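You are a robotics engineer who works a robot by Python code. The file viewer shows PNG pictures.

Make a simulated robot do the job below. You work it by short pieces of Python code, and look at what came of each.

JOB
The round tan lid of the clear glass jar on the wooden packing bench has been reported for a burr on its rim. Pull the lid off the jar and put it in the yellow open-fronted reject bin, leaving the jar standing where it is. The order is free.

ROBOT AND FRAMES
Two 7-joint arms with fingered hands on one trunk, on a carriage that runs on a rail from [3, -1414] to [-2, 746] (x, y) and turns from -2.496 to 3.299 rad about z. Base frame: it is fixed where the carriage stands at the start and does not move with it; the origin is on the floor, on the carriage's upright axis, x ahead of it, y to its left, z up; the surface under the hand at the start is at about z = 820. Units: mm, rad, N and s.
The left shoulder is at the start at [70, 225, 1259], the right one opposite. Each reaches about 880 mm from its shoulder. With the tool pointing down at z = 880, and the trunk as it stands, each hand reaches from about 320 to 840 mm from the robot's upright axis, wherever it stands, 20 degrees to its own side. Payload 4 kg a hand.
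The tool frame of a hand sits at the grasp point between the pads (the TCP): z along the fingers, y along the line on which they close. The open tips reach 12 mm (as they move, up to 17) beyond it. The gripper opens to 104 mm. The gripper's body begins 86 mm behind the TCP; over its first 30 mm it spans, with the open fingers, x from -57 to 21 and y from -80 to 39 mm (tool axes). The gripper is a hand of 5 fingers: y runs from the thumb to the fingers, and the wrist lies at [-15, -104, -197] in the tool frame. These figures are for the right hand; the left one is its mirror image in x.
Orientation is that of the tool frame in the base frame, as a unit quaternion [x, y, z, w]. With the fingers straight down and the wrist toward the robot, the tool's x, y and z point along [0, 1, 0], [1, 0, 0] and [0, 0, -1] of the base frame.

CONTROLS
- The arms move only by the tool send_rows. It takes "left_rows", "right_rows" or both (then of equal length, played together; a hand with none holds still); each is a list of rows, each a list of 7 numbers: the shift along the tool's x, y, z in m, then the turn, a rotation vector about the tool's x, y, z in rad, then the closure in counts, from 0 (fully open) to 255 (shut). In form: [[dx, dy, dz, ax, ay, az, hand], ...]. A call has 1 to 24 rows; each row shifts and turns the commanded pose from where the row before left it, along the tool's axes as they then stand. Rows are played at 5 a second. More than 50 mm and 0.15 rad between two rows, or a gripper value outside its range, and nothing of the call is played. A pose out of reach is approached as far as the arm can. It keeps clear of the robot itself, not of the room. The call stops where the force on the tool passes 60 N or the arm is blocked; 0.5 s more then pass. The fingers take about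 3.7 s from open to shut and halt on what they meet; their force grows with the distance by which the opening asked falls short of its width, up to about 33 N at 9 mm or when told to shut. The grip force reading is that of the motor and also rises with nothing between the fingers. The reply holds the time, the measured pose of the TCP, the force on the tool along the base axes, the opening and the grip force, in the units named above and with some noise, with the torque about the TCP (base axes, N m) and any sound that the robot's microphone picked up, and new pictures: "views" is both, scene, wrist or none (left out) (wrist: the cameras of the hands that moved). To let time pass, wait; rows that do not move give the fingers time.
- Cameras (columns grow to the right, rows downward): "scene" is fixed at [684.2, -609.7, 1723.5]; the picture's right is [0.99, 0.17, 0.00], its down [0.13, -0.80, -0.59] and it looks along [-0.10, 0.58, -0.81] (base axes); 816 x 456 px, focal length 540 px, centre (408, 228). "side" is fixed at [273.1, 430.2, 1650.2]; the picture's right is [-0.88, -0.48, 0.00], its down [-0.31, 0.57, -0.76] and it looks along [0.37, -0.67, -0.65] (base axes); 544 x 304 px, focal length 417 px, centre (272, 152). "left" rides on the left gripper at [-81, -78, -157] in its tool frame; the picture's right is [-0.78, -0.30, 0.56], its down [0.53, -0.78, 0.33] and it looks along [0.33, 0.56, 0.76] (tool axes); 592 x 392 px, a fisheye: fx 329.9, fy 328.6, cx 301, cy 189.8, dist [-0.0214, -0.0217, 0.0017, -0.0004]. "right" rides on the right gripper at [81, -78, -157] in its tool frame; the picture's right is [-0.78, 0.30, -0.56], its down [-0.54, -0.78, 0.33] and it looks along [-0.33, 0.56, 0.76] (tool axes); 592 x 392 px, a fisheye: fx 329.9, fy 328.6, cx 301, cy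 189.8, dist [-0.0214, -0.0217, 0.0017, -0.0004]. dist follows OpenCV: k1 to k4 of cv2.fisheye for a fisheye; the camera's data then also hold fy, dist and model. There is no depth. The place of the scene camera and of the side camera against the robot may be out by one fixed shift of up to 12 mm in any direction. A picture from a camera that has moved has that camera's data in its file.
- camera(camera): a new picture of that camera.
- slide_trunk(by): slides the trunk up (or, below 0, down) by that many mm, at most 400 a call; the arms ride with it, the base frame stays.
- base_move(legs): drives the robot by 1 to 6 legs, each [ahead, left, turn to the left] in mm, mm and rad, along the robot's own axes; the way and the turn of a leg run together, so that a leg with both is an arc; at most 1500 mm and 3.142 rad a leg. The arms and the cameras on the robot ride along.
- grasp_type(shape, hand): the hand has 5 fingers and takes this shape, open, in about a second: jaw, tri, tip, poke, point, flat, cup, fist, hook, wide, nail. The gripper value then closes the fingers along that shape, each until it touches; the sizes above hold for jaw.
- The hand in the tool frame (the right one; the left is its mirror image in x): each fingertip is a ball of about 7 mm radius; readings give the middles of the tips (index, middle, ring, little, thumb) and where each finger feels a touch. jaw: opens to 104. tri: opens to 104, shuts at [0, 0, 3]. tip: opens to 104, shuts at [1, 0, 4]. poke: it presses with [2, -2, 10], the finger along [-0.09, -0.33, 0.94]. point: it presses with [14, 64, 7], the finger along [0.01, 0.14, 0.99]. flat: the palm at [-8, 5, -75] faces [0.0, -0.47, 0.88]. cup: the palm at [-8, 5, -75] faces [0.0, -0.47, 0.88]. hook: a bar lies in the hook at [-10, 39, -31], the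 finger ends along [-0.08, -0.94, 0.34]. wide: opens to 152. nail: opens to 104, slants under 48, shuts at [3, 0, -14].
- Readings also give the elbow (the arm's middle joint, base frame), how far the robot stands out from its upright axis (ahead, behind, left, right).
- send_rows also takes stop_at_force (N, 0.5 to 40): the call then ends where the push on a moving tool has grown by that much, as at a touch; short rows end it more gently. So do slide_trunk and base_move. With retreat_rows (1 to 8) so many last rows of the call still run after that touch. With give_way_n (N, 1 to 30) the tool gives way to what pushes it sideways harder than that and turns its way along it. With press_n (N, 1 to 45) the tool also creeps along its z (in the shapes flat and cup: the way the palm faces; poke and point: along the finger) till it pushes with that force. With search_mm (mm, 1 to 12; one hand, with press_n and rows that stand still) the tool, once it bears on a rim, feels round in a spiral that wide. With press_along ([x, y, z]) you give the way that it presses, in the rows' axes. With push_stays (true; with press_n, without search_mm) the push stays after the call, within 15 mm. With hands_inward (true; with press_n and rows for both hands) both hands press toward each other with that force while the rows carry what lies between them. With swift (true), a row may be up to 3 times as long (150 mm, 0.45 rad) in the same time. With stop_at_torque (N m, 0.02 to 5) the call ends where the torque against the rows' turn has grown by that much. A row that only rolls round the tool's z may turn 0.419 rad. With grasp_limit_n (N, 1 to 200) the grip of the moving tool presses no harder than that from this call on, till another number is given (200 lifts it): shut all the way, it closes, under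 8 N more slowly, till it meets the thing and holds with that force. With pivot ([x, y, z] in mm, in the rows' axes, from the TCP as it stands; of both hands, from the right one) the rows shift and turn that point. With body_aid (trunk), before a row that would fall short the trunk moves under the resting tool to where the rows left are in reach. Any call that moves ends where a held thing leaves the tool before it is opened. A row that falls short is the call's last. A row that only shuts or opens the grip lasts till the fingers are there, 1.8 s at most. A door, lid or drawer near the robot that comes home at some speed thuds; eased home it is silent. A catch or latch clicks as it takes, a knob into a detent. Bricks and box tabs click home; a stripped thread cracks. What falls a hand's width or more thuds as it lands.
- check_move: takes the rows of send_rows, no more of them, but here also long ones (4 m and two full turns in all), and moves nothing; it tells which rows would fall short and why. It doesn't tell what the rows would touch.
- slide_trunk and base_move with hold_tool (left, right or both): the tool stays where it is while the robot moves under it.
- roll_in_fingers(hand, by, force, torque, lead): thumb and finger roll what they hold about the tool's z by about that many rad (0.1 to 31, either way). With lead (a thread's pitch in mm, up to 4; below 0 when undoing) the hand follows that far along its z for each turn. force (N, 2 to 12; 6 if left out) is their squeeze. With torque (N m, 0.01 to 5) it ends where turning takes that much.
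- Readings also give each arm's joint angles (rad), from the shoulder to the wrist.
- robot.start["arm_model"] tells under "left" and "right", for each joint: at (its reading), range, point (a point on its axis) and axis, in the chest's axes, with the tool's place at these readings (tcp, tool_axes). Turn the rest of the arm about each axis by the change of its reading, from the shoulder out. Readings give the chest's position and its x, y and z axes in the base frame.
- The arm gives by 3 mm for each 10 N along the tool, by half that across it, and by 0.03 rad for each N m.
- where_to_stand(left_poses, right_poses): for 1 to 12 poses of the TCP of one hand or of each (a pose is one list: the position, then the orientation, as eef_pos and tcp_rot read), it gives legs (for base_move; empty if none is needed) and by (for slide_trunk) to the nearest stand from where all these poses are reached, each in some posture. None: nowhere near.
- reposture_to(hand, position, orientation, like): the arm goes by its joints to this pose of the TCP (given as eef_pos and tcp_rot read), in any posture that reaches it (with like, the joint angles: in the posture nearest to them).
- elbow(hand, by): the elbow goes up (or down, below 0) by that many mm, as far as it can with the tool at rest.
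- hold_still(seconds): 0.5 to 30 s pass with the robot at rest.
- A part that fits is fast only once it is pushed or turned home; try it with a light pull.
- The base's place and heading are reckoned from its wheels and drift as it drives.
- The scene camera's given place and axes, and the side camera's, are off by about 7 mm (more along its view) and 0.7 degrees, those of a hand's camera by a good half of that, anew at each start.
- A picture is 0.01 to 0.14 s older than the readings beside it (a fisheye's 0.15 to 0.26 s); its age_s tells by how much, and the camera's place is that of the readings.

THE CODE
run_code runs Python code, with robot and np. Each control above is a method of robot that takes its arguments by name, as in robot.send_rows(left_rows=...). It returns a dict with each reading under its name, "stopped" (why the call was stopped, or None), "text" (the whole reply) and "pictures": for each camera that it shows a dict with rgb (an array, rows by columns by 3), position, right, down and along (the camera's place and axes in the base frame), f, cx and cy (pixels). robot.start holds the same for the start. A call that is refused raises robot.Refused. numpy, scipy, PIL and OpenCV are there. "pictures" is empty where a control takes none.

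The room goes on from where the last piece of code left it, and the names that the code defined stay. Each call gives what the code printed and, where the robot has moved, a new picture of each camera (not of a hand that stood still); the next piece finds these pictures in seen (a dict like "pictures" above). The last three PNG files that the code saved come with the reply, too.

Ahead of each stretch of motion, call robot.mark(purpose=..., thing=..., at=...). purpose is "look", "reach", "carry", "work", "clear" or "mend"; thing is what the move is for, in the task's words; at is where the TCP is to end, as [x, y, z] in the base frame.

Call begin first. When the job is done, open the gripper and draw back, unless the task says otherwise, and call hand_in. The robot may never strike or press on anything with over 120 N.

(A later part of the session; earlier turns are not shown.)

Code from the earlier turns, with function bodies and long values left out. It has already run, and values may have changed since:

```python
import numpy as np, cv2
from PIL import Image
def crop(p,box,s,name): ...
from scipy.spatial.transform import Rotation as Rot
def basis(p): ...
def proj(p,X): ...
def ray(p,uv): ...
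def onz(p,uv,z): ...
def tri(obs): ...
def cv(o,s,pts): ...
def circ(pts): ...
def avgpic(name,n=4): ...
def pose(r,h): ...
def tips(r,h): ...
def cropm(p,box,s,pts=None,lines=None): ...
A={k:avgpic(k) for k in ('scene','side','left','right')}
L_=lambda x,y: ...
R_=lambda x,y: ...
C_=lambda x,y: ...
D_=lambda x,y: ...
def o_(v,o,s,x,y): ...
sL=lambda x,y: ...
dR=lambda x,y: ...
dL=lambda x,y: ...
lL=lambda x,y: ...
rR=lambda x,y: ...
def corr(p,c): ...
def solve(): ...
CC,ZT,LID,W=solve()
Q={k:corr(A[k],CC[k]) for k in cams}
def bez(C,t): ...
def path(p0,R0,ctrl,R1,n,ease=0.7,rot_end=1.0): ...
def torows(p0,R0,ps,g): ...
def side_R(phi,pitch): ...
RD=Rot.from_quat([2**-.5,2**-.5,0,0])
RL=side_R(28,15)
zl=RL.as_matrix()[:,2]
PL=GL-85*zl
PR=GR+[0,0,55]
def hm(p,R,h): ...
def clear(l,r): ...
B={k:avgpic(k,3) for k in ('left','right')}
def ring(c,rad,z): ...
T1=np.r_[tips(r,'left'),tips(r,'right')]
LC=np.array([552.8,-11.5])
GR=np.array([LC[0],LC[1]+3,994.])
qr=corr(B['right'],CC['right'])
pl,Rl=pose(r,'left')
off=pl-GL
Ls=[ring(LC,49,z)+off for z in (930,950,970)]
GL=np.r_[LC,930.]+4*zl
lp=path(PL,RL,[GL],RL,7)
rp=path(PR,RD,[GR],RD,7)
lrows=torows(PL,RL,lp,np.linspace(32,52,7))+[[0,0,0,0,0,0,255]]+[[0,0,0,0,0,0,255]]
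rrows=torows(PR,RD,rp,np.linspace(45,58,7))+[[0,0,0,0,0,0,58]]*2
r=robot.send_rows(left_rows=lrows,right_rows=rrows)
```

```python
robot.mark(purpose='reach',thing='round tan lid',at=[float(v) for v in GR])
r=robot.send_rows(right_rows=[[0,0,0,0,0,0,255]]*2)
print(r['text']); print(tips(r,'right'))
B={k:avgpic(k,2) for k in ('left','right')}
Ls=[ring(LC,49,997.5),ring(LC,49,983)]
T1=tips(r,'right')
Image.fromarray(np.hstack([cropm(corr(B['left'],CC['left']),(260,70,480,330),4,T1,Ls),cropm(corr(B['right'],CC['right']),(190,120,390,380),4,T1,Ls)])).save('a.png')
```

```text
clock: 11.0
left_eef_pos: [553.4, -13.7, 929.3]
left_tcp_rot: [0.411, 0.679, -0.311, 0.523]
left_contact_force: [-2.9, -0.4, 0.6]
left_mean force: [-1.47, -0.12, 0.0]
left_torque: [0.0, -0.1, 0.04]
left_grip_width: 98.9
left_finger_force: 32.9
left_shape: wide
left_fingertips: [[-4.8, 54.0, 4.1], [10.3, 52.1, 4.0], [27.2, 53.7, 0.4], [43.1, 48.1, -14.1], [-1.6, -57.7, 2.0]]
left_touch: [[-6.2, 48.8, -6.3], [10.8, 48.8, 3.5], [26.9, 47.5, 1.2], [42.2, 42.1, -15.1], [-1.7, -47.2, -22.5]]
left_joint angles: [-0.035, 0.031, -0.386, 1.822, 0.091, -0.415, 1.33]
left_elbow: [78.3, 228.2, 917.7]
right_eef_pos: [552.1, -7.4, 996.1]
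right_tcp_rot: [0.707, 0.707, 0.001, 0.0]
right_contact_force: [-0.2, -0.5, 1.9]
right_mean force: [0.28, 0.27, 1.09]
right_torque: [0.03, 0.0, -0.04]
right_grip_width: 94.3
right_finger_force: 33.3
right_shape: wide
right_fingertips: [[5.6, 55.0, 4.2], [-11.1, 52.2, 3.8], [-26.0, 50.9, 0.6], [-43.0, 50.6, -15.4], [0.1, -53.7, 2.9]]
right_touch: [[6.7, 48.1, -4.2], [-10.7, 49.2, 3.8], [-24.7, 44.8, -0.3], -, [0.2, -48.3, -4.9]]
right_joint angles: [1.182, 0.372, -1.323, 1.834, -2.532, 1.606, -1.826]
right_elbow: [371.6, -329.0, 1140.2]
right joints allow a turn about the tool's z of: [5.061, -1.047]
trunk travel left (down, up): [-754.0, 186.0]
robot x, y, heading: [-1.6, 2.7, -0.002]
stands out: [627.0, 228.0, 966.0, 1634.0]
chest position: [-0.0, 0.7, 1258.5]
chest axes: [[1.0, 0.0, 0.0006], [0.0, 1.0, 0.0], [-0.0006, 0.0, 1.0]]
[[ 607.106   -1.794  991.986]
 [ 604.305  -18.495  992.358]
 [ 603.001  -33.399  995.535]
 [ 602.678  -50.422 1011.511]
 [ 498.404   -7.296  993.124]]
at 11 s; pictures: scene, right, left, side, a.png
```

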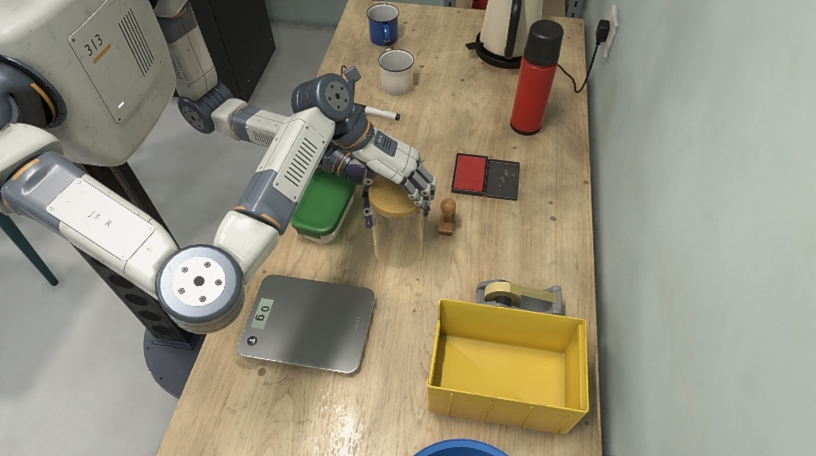

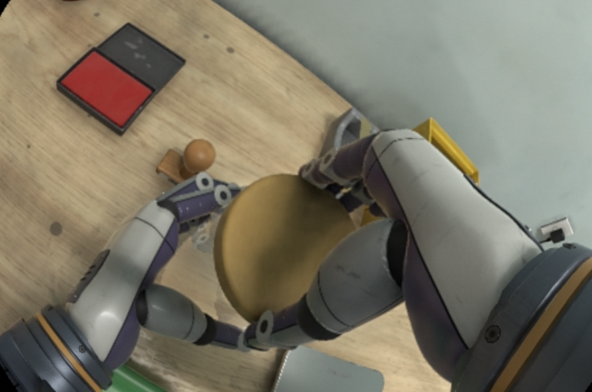

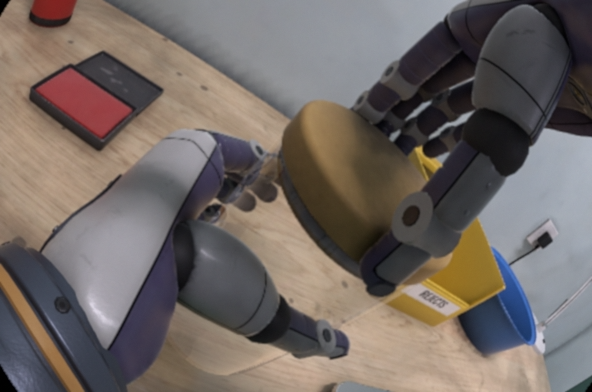

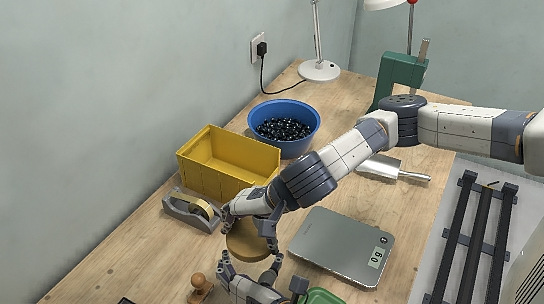

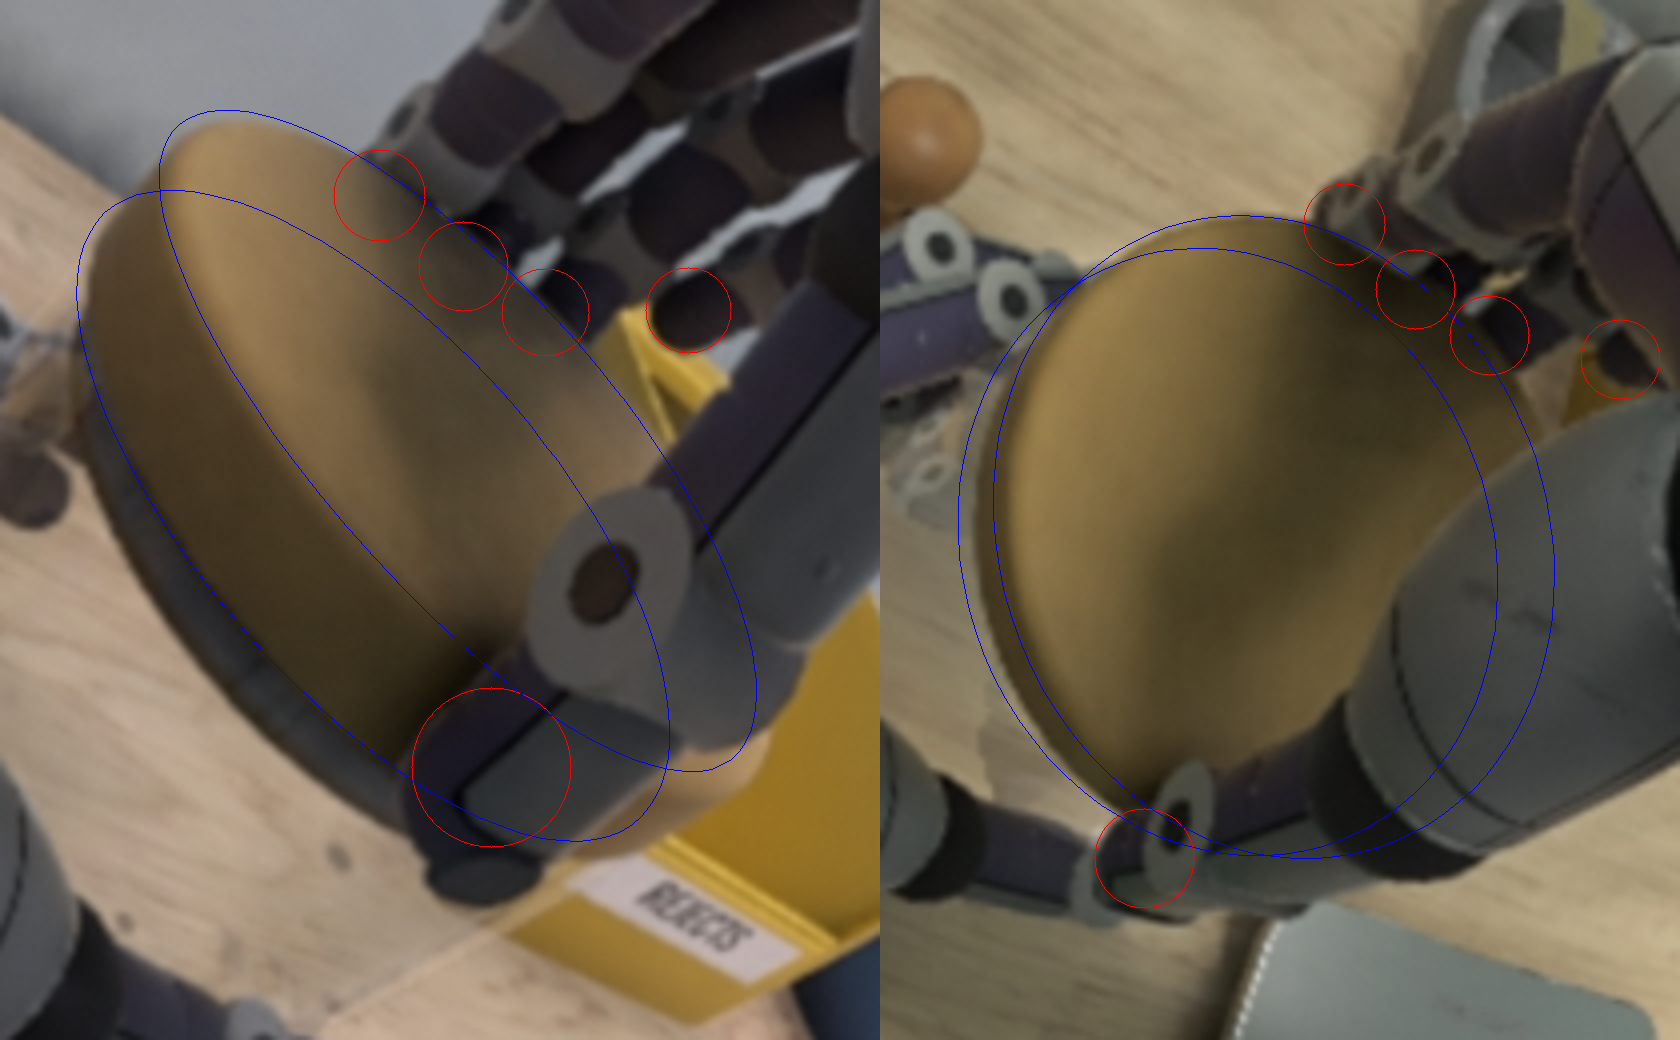

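```python
robot.mark(purpose='work',thing='pull the round tan lid off the jar',at=[552.,-8.,1041.])
steps=[2,2.5,3,3,3,3,3,3.5,4,5,6,7]
rrows=[[0,0,-s/1000,0,0,0,255] for s in steps]
dl=RL.inv().apply([0,0,-0.5])/1000
lrows=[[*map(float,dl*(i<3)),0,0,0,255] for i in range(len(steps))]
r=robot.send_rows(left_rows=lrows,right_rows=rrows)
print(r['text'])
```

```text
clock: 13.8
left_eef_pos: [553.9, -13.3, 928.7]
left_tcp_rot: [0.412, 0.68, -0.31, 0.522]
left_contact_force: [0.3, -0.3, 2.4]
left_torque: [0.26, -0.1, 0.0]
left_grip_width: 98.8
left_finger_force: 33.2
left_shape: wide
left_fingertips: [[-5.3, 52.8, 4.4], [9.7, 51.9, 3.8], [26.9, 52.4, 0.1], [41.5, 47.6, -14.0], [-1.6, -57.7, 2.0]]
left_touch: [[-6.8, 48.8, -5.5], [11.1, 47.8, 4.4], [26.4, 47.7, 1.9], [41.9, 42.0, -14.7], [-1.9, -46.6, -22.1]]
left_joint angles: [-0.033, 0.033, -0.386, 1.822, 0.091, -0.415, 1.328]
left_elbow: [77.3, 229.7, 916.0]
right_eef_pos: [551.4, -8.1, 1039.2]
right_tcp_rot: [0.707, 0.707, 0.0, 0.0]
right_contact_force: [-0.2, 0.1, -0.3]
right_torque: [0.01, -0.03, -0.04]
right_grip_width: 94.2
right_finger_force: 32.6
right_shape: wide
right_fingertips: [[6.7, 53.1, 5.0], [-12.4, 53.4, 4.6], [-28.1, 48.8, 0.4], [-43.0, 50.6, -15.4], [0.1, -53.7, 2.9]]
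right_touch: [[6.0, 47.3, 2.4], [-10.9, 48.2, 3.4], [-25.9, 44.0, 0.3], -, [0.3, -48.7, -3.5]]
right_joint angles: [1.255, 0.365, -1.279, 1.854, -2.452, 1.674, -1.841]
right_elbow: [381.5, -330.1, 1164.5]
left joints allow a turn about the tool's z of: [5.411, -0.349]
right joints allow a turn about the tool's z of: [5.236, -1.047]
trunk travel left (down, up): [-754.0, 186.0]
robot x, y, heading: [-1.6, 2.7, -0.002]
stands out: [626.0, 228.0, 966.0, 1634.0]
chest position: [0.4, 0.6, 1258.4]
chest axes: [[1.0, 0.0, 0.0002], [0.0, 1.0, 0.0], [-0.0002, 0.0, 1.0]]
heard: pop
at 14 s; pictures: scene, right, side
```

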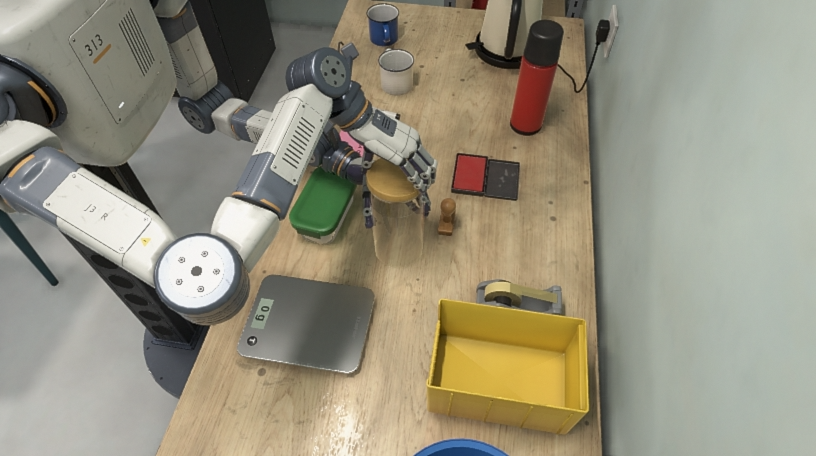

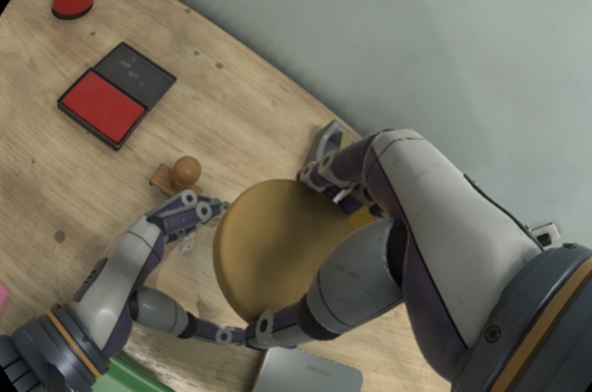

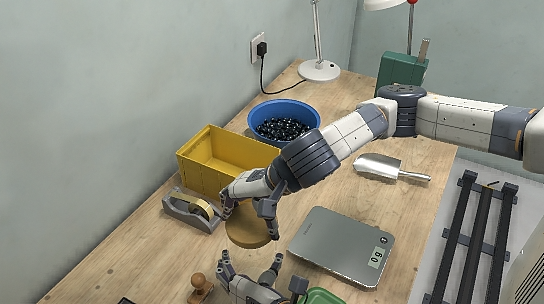

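```python
B={k:avgpic(k,2) for k in ('left','right')}
pr,Rr=pose(r,'right')
c=pr[:2]+[0,-5]
Ls=[ring(c,49,pr[2]),ring(c,49,pr[2]-15),ring(c,45,pr[2]-28),ring(LC,49,983)]
Image.fromarray(cropm(corr(B['left'],CC['left']),(250,10,592,330),4,tips(r,'right'),Ls)).save('a.png')
crop(seen['side'],(160,115,300,235),7,'b.png')
qs=corr(seen['side'],CC['side'])
print(tri([(Q['right'],R_(408,490)[1]),(Q['scene'],C_(657,632)[1]),(Q['side'],D_(303,375)[1])]))
```

```text
(array([ 654.9, -198.5,  897. ]), [np.float64(2.2), np.float64(1.7), np.float64(1.3)])
at 14 s; pictures: a.png, b.png
```

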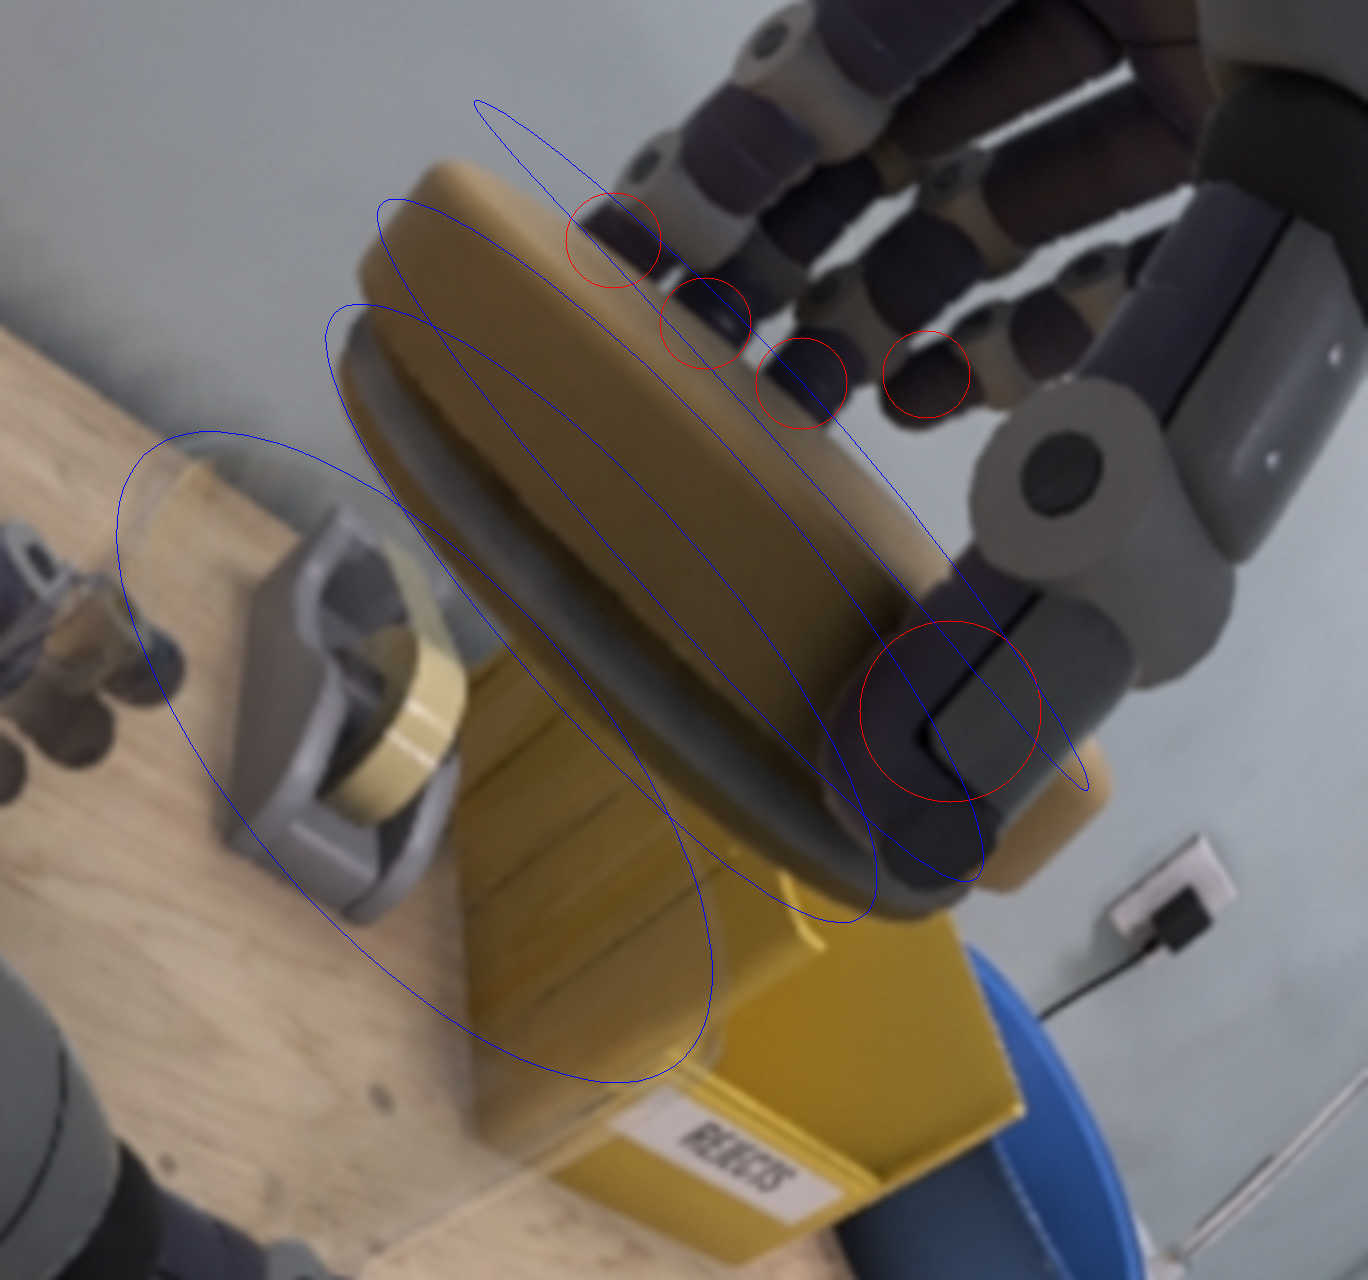

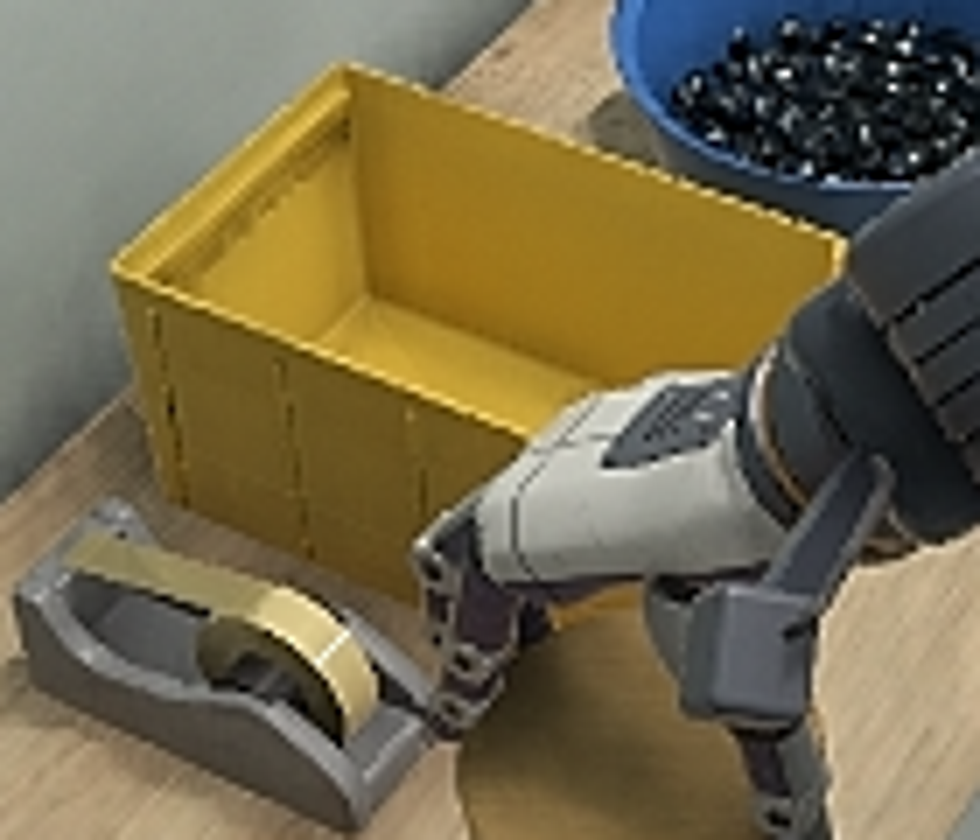

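```python
def poly(Bp,R0,R1,n,ease=0.8):
    s=np.r_[0,np.cumsum(np.linalg.norm(np.diff(Bp,axis=0),axis=1)+1e-9)]; s/=s[-1]
    u=np.arange(1,n+1)/n; u=(1-ease)*u+ease*(3*u**2-2*u**3); rv=(R0.inv()*R1).as_rotvec()
    return [(np.array([np.interp(a,s,Bp[:,k]) for k in range(3)]),R0*Rot.from_rotvec(rv*a)) for a in u]
tt=np.linspace(0,1,200)
p0=GR+[0,0,45]; BX,BY=760.,-251.
Bp=np.r_[bez([p0,p0+[50,-60,15],[BX,BY,1070],[BX,BY,990]],tt),bez([[BX,BY,990],[BX,BY,875]],tt)]
rp=poly(Bp,RD,RD,22)
rrows=torows(p0,RD,rp,255); lrows=[[0,0,0,0,0,0,35]]*len(rrows)
ck=robot.check_move(right_rows=rrows+[[0,0,.03,0,0,0,255]])['text']; print(ck)
if ck.startswith('every row is in reach'):
    robot.mark(purpose='carry',thing='round tan lid into the yellow reject bin',at=[BX,BY,855.])
    r=robot.send_rows(left_rows=lrows,right_rows=rrows)
    print(r['text'])
```

```text
every row is in reach
right fingertips at the last pose, as now bent (base frame): [[813.0, -244.0, 840.0], [813.0, -263.0, 841.0], [809.0, -279.0, 845.0], [811.0, -294.0, 861.0], [706.0, -251.0, 842.0]]
clock: 18.7
left_eef_pos: [554.7, -14.1, 927.2]
left_tcp_rot: [0.409, 0.68, -0.314, 0.521]
left_contact_force: [-0.7, 0.2, -0.1]
left_torque: [-0.01, -0.01, 0.01]
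left_grip_width: 132.3
left_finger_force: 0.1
left_shape: wide
left_fingertips: [[-5.7, 71.8, -6.1], [10.6, 71.6, -4.1], [27.7, 73.2, -7.6], [42.6, 70.3, -29.6], [-0.5, -73.2, -6.2]]
left_joint angles: [-0.033, 0.033, -0.384, 1.82, 0.098, -0.417, 1.333]
left_elbow: [77.3, 229.7, 916.0]
right_eef_pos: [760.1, -250.7, 874.5]
right_tcp_rot: [0.707, 0.707, 0.0, 0.0]
right_contact_force: [0.1, 0.3, -1.2]
right_torque: [-0.02, -0.02, 0.02]
right_grip_width: 94.2
right_finger_force: 32.4
right_shape: wide
right_fingertips: [[5.6, 54.0, 4.7], [-11.0, 52.9, 4.3], [-27.2, 49.1, 0.6], [-43.0, 50.6, -15.4], [0.1, -53.7, 2.9]]
right_touch: [[4.7, 48.0, 1.7], [-11.2, 48.1, 3.6], [-24.9, 45.5, 0.7], -, [-0.1, -49.1, -5.4]]
right_joint angles: [1.115, 0.464, -1.208, 0.867, -2.265, 0.827, -2.648]
right_elbow: [356.0, -360.7, 1129.1]
left joints allow a turn about the tool's z of: [5.411, -0.349]
right joints allow a turn about the tool's z of: [1.047, -0.175]
trunk travel left (down, up): [-754.0, 186.0]
robot x, y, heading: [-1.6, 2.7, -0.002]
stands out: [834.0, 228.0, 966.0, 1634.0]
chest position: [-1.0, 0.2, 1259.2]
chest axes: [[1.0, 0.0, -0.0001], [0.0, 1.0, 0.0], [0.0001, 0.0, 1.0]]
at 19 s; pictures: scene, right, left, side
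```

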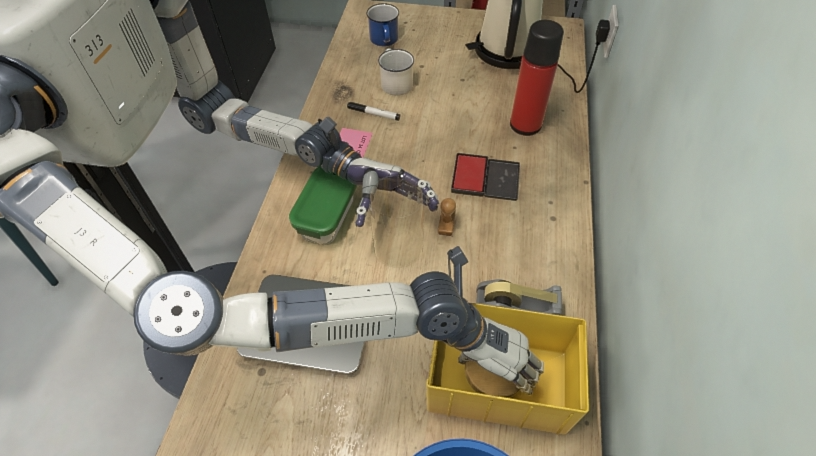

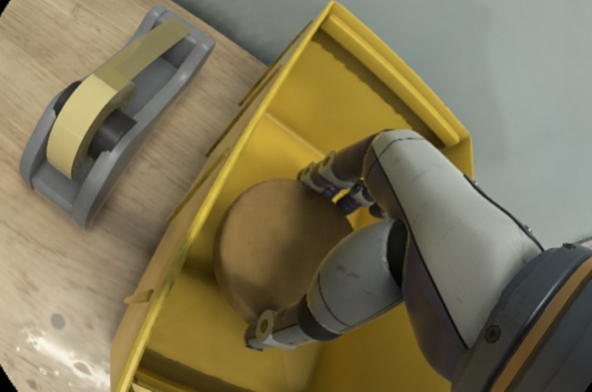

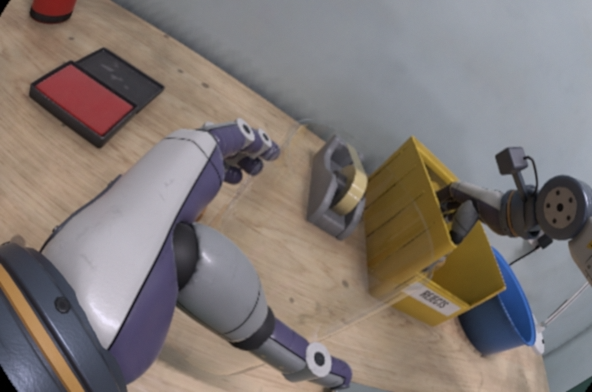

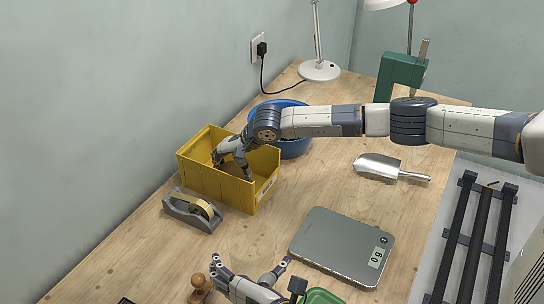

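```python
robot.mark(purpose='carry',thing='round tan lid into the yellow reject bin',at=[BX,BY,855.])
r=robot.send_rows(right_rows=[[0,0,s/1000,0,0,0,255] for s in (4,4,3,3,2.5,2.5,2.5,2.5,2.5,2.5)],stop_at_force=3)
print(r['text'])
```

```text
clock: 21.4
left_eef_pos: [554.4, -14.0, 927.2]
left_tcp_rot: [0.409, 0.68, -0.314, 0.521]
left_contact_force: [-0.7, 0.4, 0.3]
left_torque: [0.01, 0.02, -0.02]
left_grip_width: 132.3
left_finger_force: 0.0
left_shape: wide
left_fingertips: [[-5.7, 71.8, -6.1], [10.6, 71.6, -4.1], [27.7, 73.2, -7.6], [42.6, 70.3, -29.6], [-0.5, -73.2, -6.2]]
left_joint angles: [-0.033, 0.033, -0.384, 1.82, 0.098, -0.417, 1.333]
left_elbow: [77.3, 229.7, 916.0]
right_eef_pos: [760.4, -251.1, 850.5]
right_tcp_rot: [0.707, 0.707, 0.001, 0.0]
right_contact_force: [0.1, 0.3, 0.7]
right_torque: [0.04, -0.06, -0.01]
right_grip_width: 94.2
right_finger_force: 33.2
right_shape: wide
right_fingertips: [[5.6, 54.0, 4.7], [-11.0, 52.9, 4.3], [-27.2, 49.1, 0.6], [-43.0, 50.6, -15.4], [0.1, -53.7, 2.9]]
right_touch: [[5.1, 48.0, 1.2], [-11.2, 47.7, 4.0], [-25.2, 44.4, 1.3], -, [0.5, -48.1, -4.5]]
right_joint angles: [1.093, 0.431, -1.216, 0.799, -2.264, 0.77, -2.665]
right_elbow: [354.2, -351.0, 1116.5]
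right joints allow a turn about the tool's z of: [1.047, -0.175]
trunk travel left (down, up): [-753.0, 187.0]
robot x, y, heading: [-1.6, 2.7, -0.002]
stands out: [834.0, 228.0, 966.0, 1634.0]
chest position: [-1.4, 0.3, 1259.1]
chest axes: [[1.0, 0.0001, 0.0003], [-0.0001, 1.0, -0.0001], [-0.0003, 0.0001, 1.0]]
stopped in row 10 (right hand): the force on the tool changed by as much as was asked; the commanded pose now lies on the row's line, as far along as the tool got
at 21 s; pictures: scene, right, side
```

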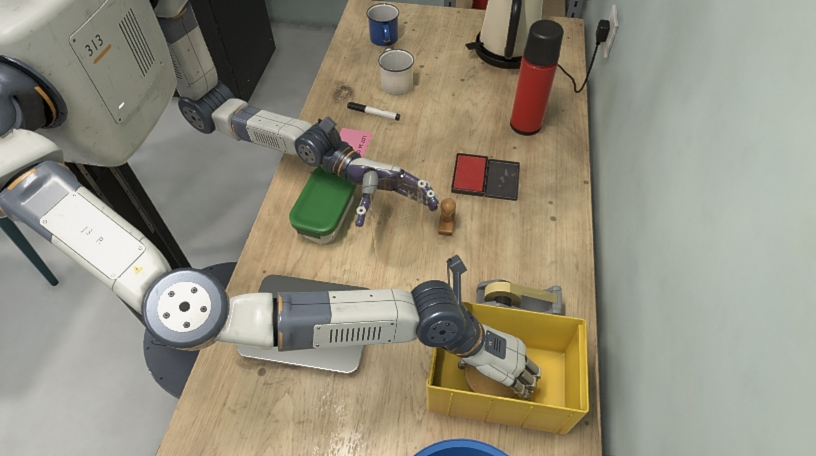

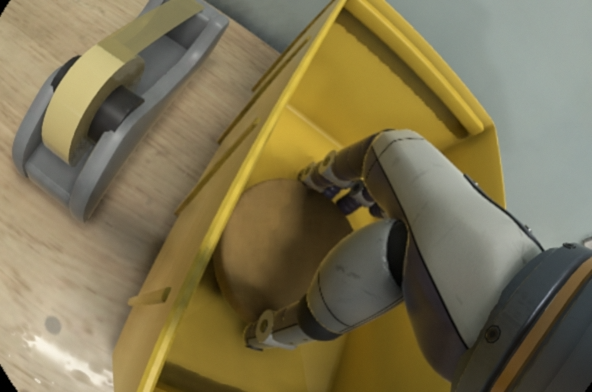

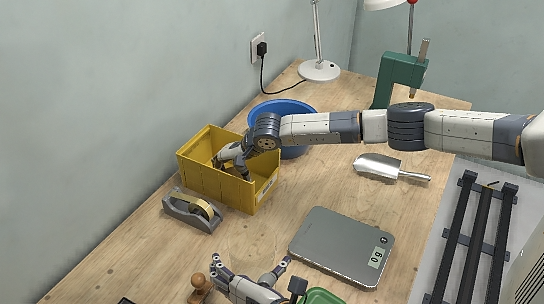

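```python
pr,_=pose(r,'right'); pl,_=pose(r,'left')
Br=np.r_[bez([pr,[pr[0],pr[1],950]],tt),bez([[pr[0],pr[1],950],[pr[0],pr[1],1030],[690,pr[1],1080]],tt)]
Bl=np.r_[bez([pl,pl-55*zl],tt),bez([pl-55*zl,pl-110*zl,pl-135*zl+[0,0,60]],tt)]
n=13
rrows=torows(pr,RD,poly(Br,RD,RD,n),58); lrows=torows(pl,RL,poly(Bl,RL,RL,n),35)
ck=robot.check_move(left_rows=lrows,right_rows=rrows)['text']; print(ck)
robot.mark(purpose='clear',thing='round tan lid in the yellow reject bin, and the jar',at=[690.,float(pr[1]),1080.])
r=robot.send_rows(right_rows=[[0,0,0,0,0,0,58]])
print(r['right_grip_width'],r.get('right_touch'),r['stopped'],[l for l in r['text'].splitlines() if 'heard' in l])
if ck.startswith('every row is in reach') and r['right_grip_width']>108:
    r=robot.send_rows(left_rows=lrows,right_rows=rrows)
print(r['text'])
```

```text
every row is in reach
left fingertips at the last pose, as now bent (base frame): [[555.0, 138.0, 1029.0], [554.0, 141.0, 1012.0], [551.0, 148.0, 998.0], [537.0, 168.0, 988.0], [426.0, 72.0, 1024.0]]
right fingertips at the last pose, as now bent (base frame): [[743.0, -245.0, 1074.0], [743.0, -262.0, 1075.0], [739.0, -278.0, 1078.0], [741.0, -294.0, 1095.0], [636.0, -251.0, 1076.0]]
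113.7 None None []
clock: 25.9
left_eef_pos: [491.6, 99.8, 1022.2]
left_tcp_rot: [0.409, 0.68, -0.315, 0.521]
left_contact_force: [0.3, -0.3, -0.3]
left_torque: [0.02, 0.03, 0.0]
left_grip_width: 132.3
left_finger_force: 0.0
left_shape: wide
left_fingertips: [[-5.7, 71.8, -6.1], [10.6, 71.6, -4.1], [27.7, 73.2, -7.6], [42.6, 70.3, -29.6], [-0.5, -73.2, -6.2]]
left_joint angles: [-0.164, 0.37, -0.213, 2.283, 0.326, -0.646, 1.438]
left_elbow: [37.6, 341.7, 939.6]
right_eef_pos: [689.2, -249.4, 1080.1]
right_tcp_rot: [0.707, 0.707, 0.001, 0.0]
right_contact_force: [0.4, -0.6, 0.7]
right_torque: [0.04, -0.02, 0.01]
right_grip_width: 114.2
right_finger_force: 0.1
right_shape: wide
right_fingertips: [[5.6, 63.9, 0.3], [-11.4, 65.2, 1.6], [-28.1, 65.4, -4.6], [-43.2, 63.9, -24.2], [0.3, -65.9, -1.9]]
right_joint angles: [1.33, 0.742, -1.141, 1.468, -2.176, 1.295, -2.471]
right_elbow: [325.0, -439.2, 1205.6]
left joints allow a turn about the tool's z of: [5.585, -2.094]
right joints allow a turn about the tool's z of: [1.92, -0.349]
trunk travel left (down, up): [-753.0, 187.0]
robot x, y, heading: [-1.6, 2.7, -0.002]
stands out: [770.0, 228.0, 966.0, 1634.0]
chest position: [-1.3, 0.2, 1259.6]
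chest axes: [[1.0, 0.0, 0.0002], [0.0, 1.0, 0.0], [-0.0002, 0.0, 1.0]]
at 26 s; pictures: scene, right, left, side
```

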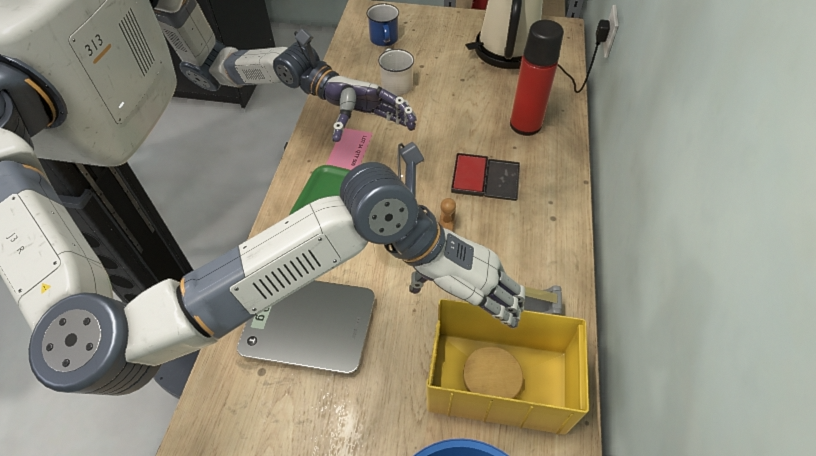

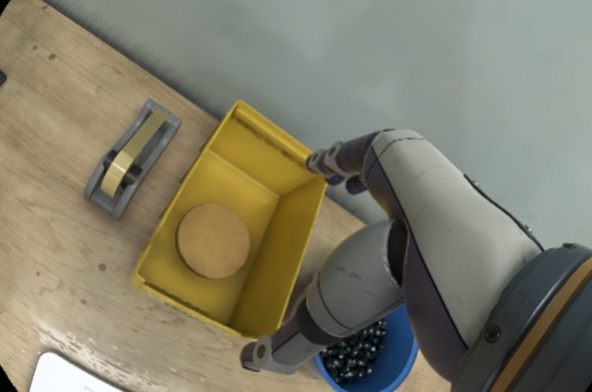

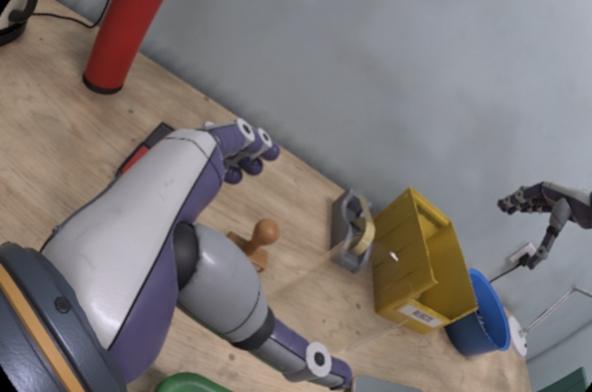

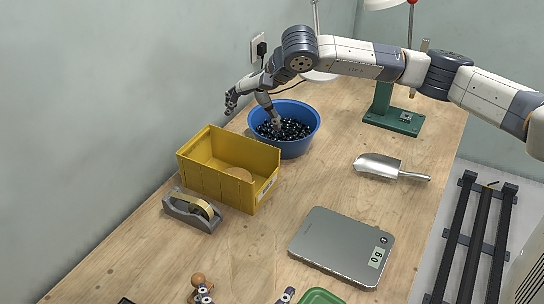

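```python
F={k:avgpic(k,4) for k in ('left','side')}
Image.fromarray(np.hstack([cropm(A['side'],(190,190,320,304),6),cropm(F['side'],(190,190,320,304),6)])).save('a.png')
ql=corr(F['left'],CC['left'])
Image.fromarray(np.hstack([cropm(ql,(240,200,450,392),4),cropm(ql,(240,200,450,392),4,None,[ring(LC,48,983),ring(LC,48,ZT)])])).save('b.png')
```

```text
at 26 s; pictures: a.png, b.png
```

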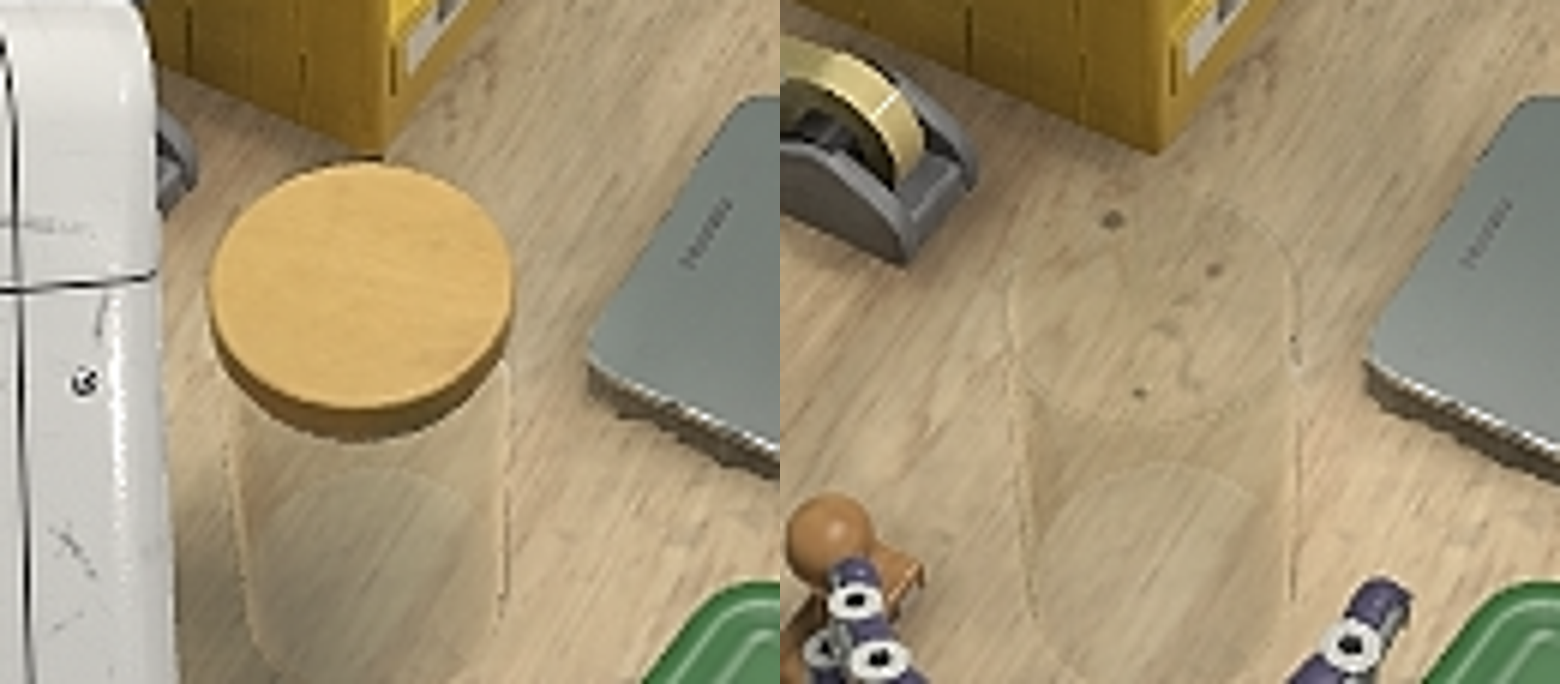

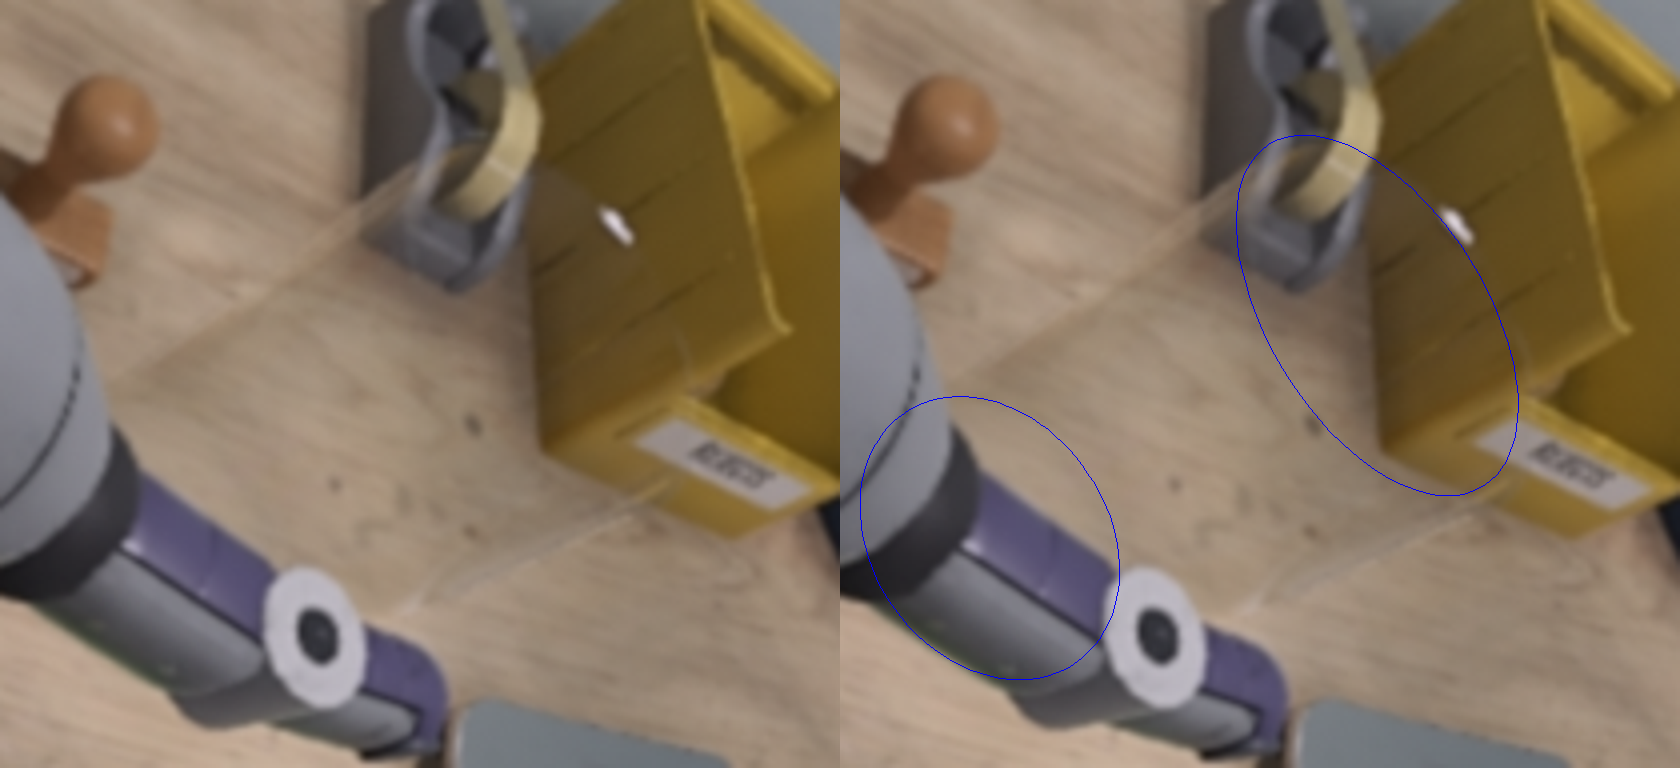

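Request:
hand_in()

```text
Handed in.
```

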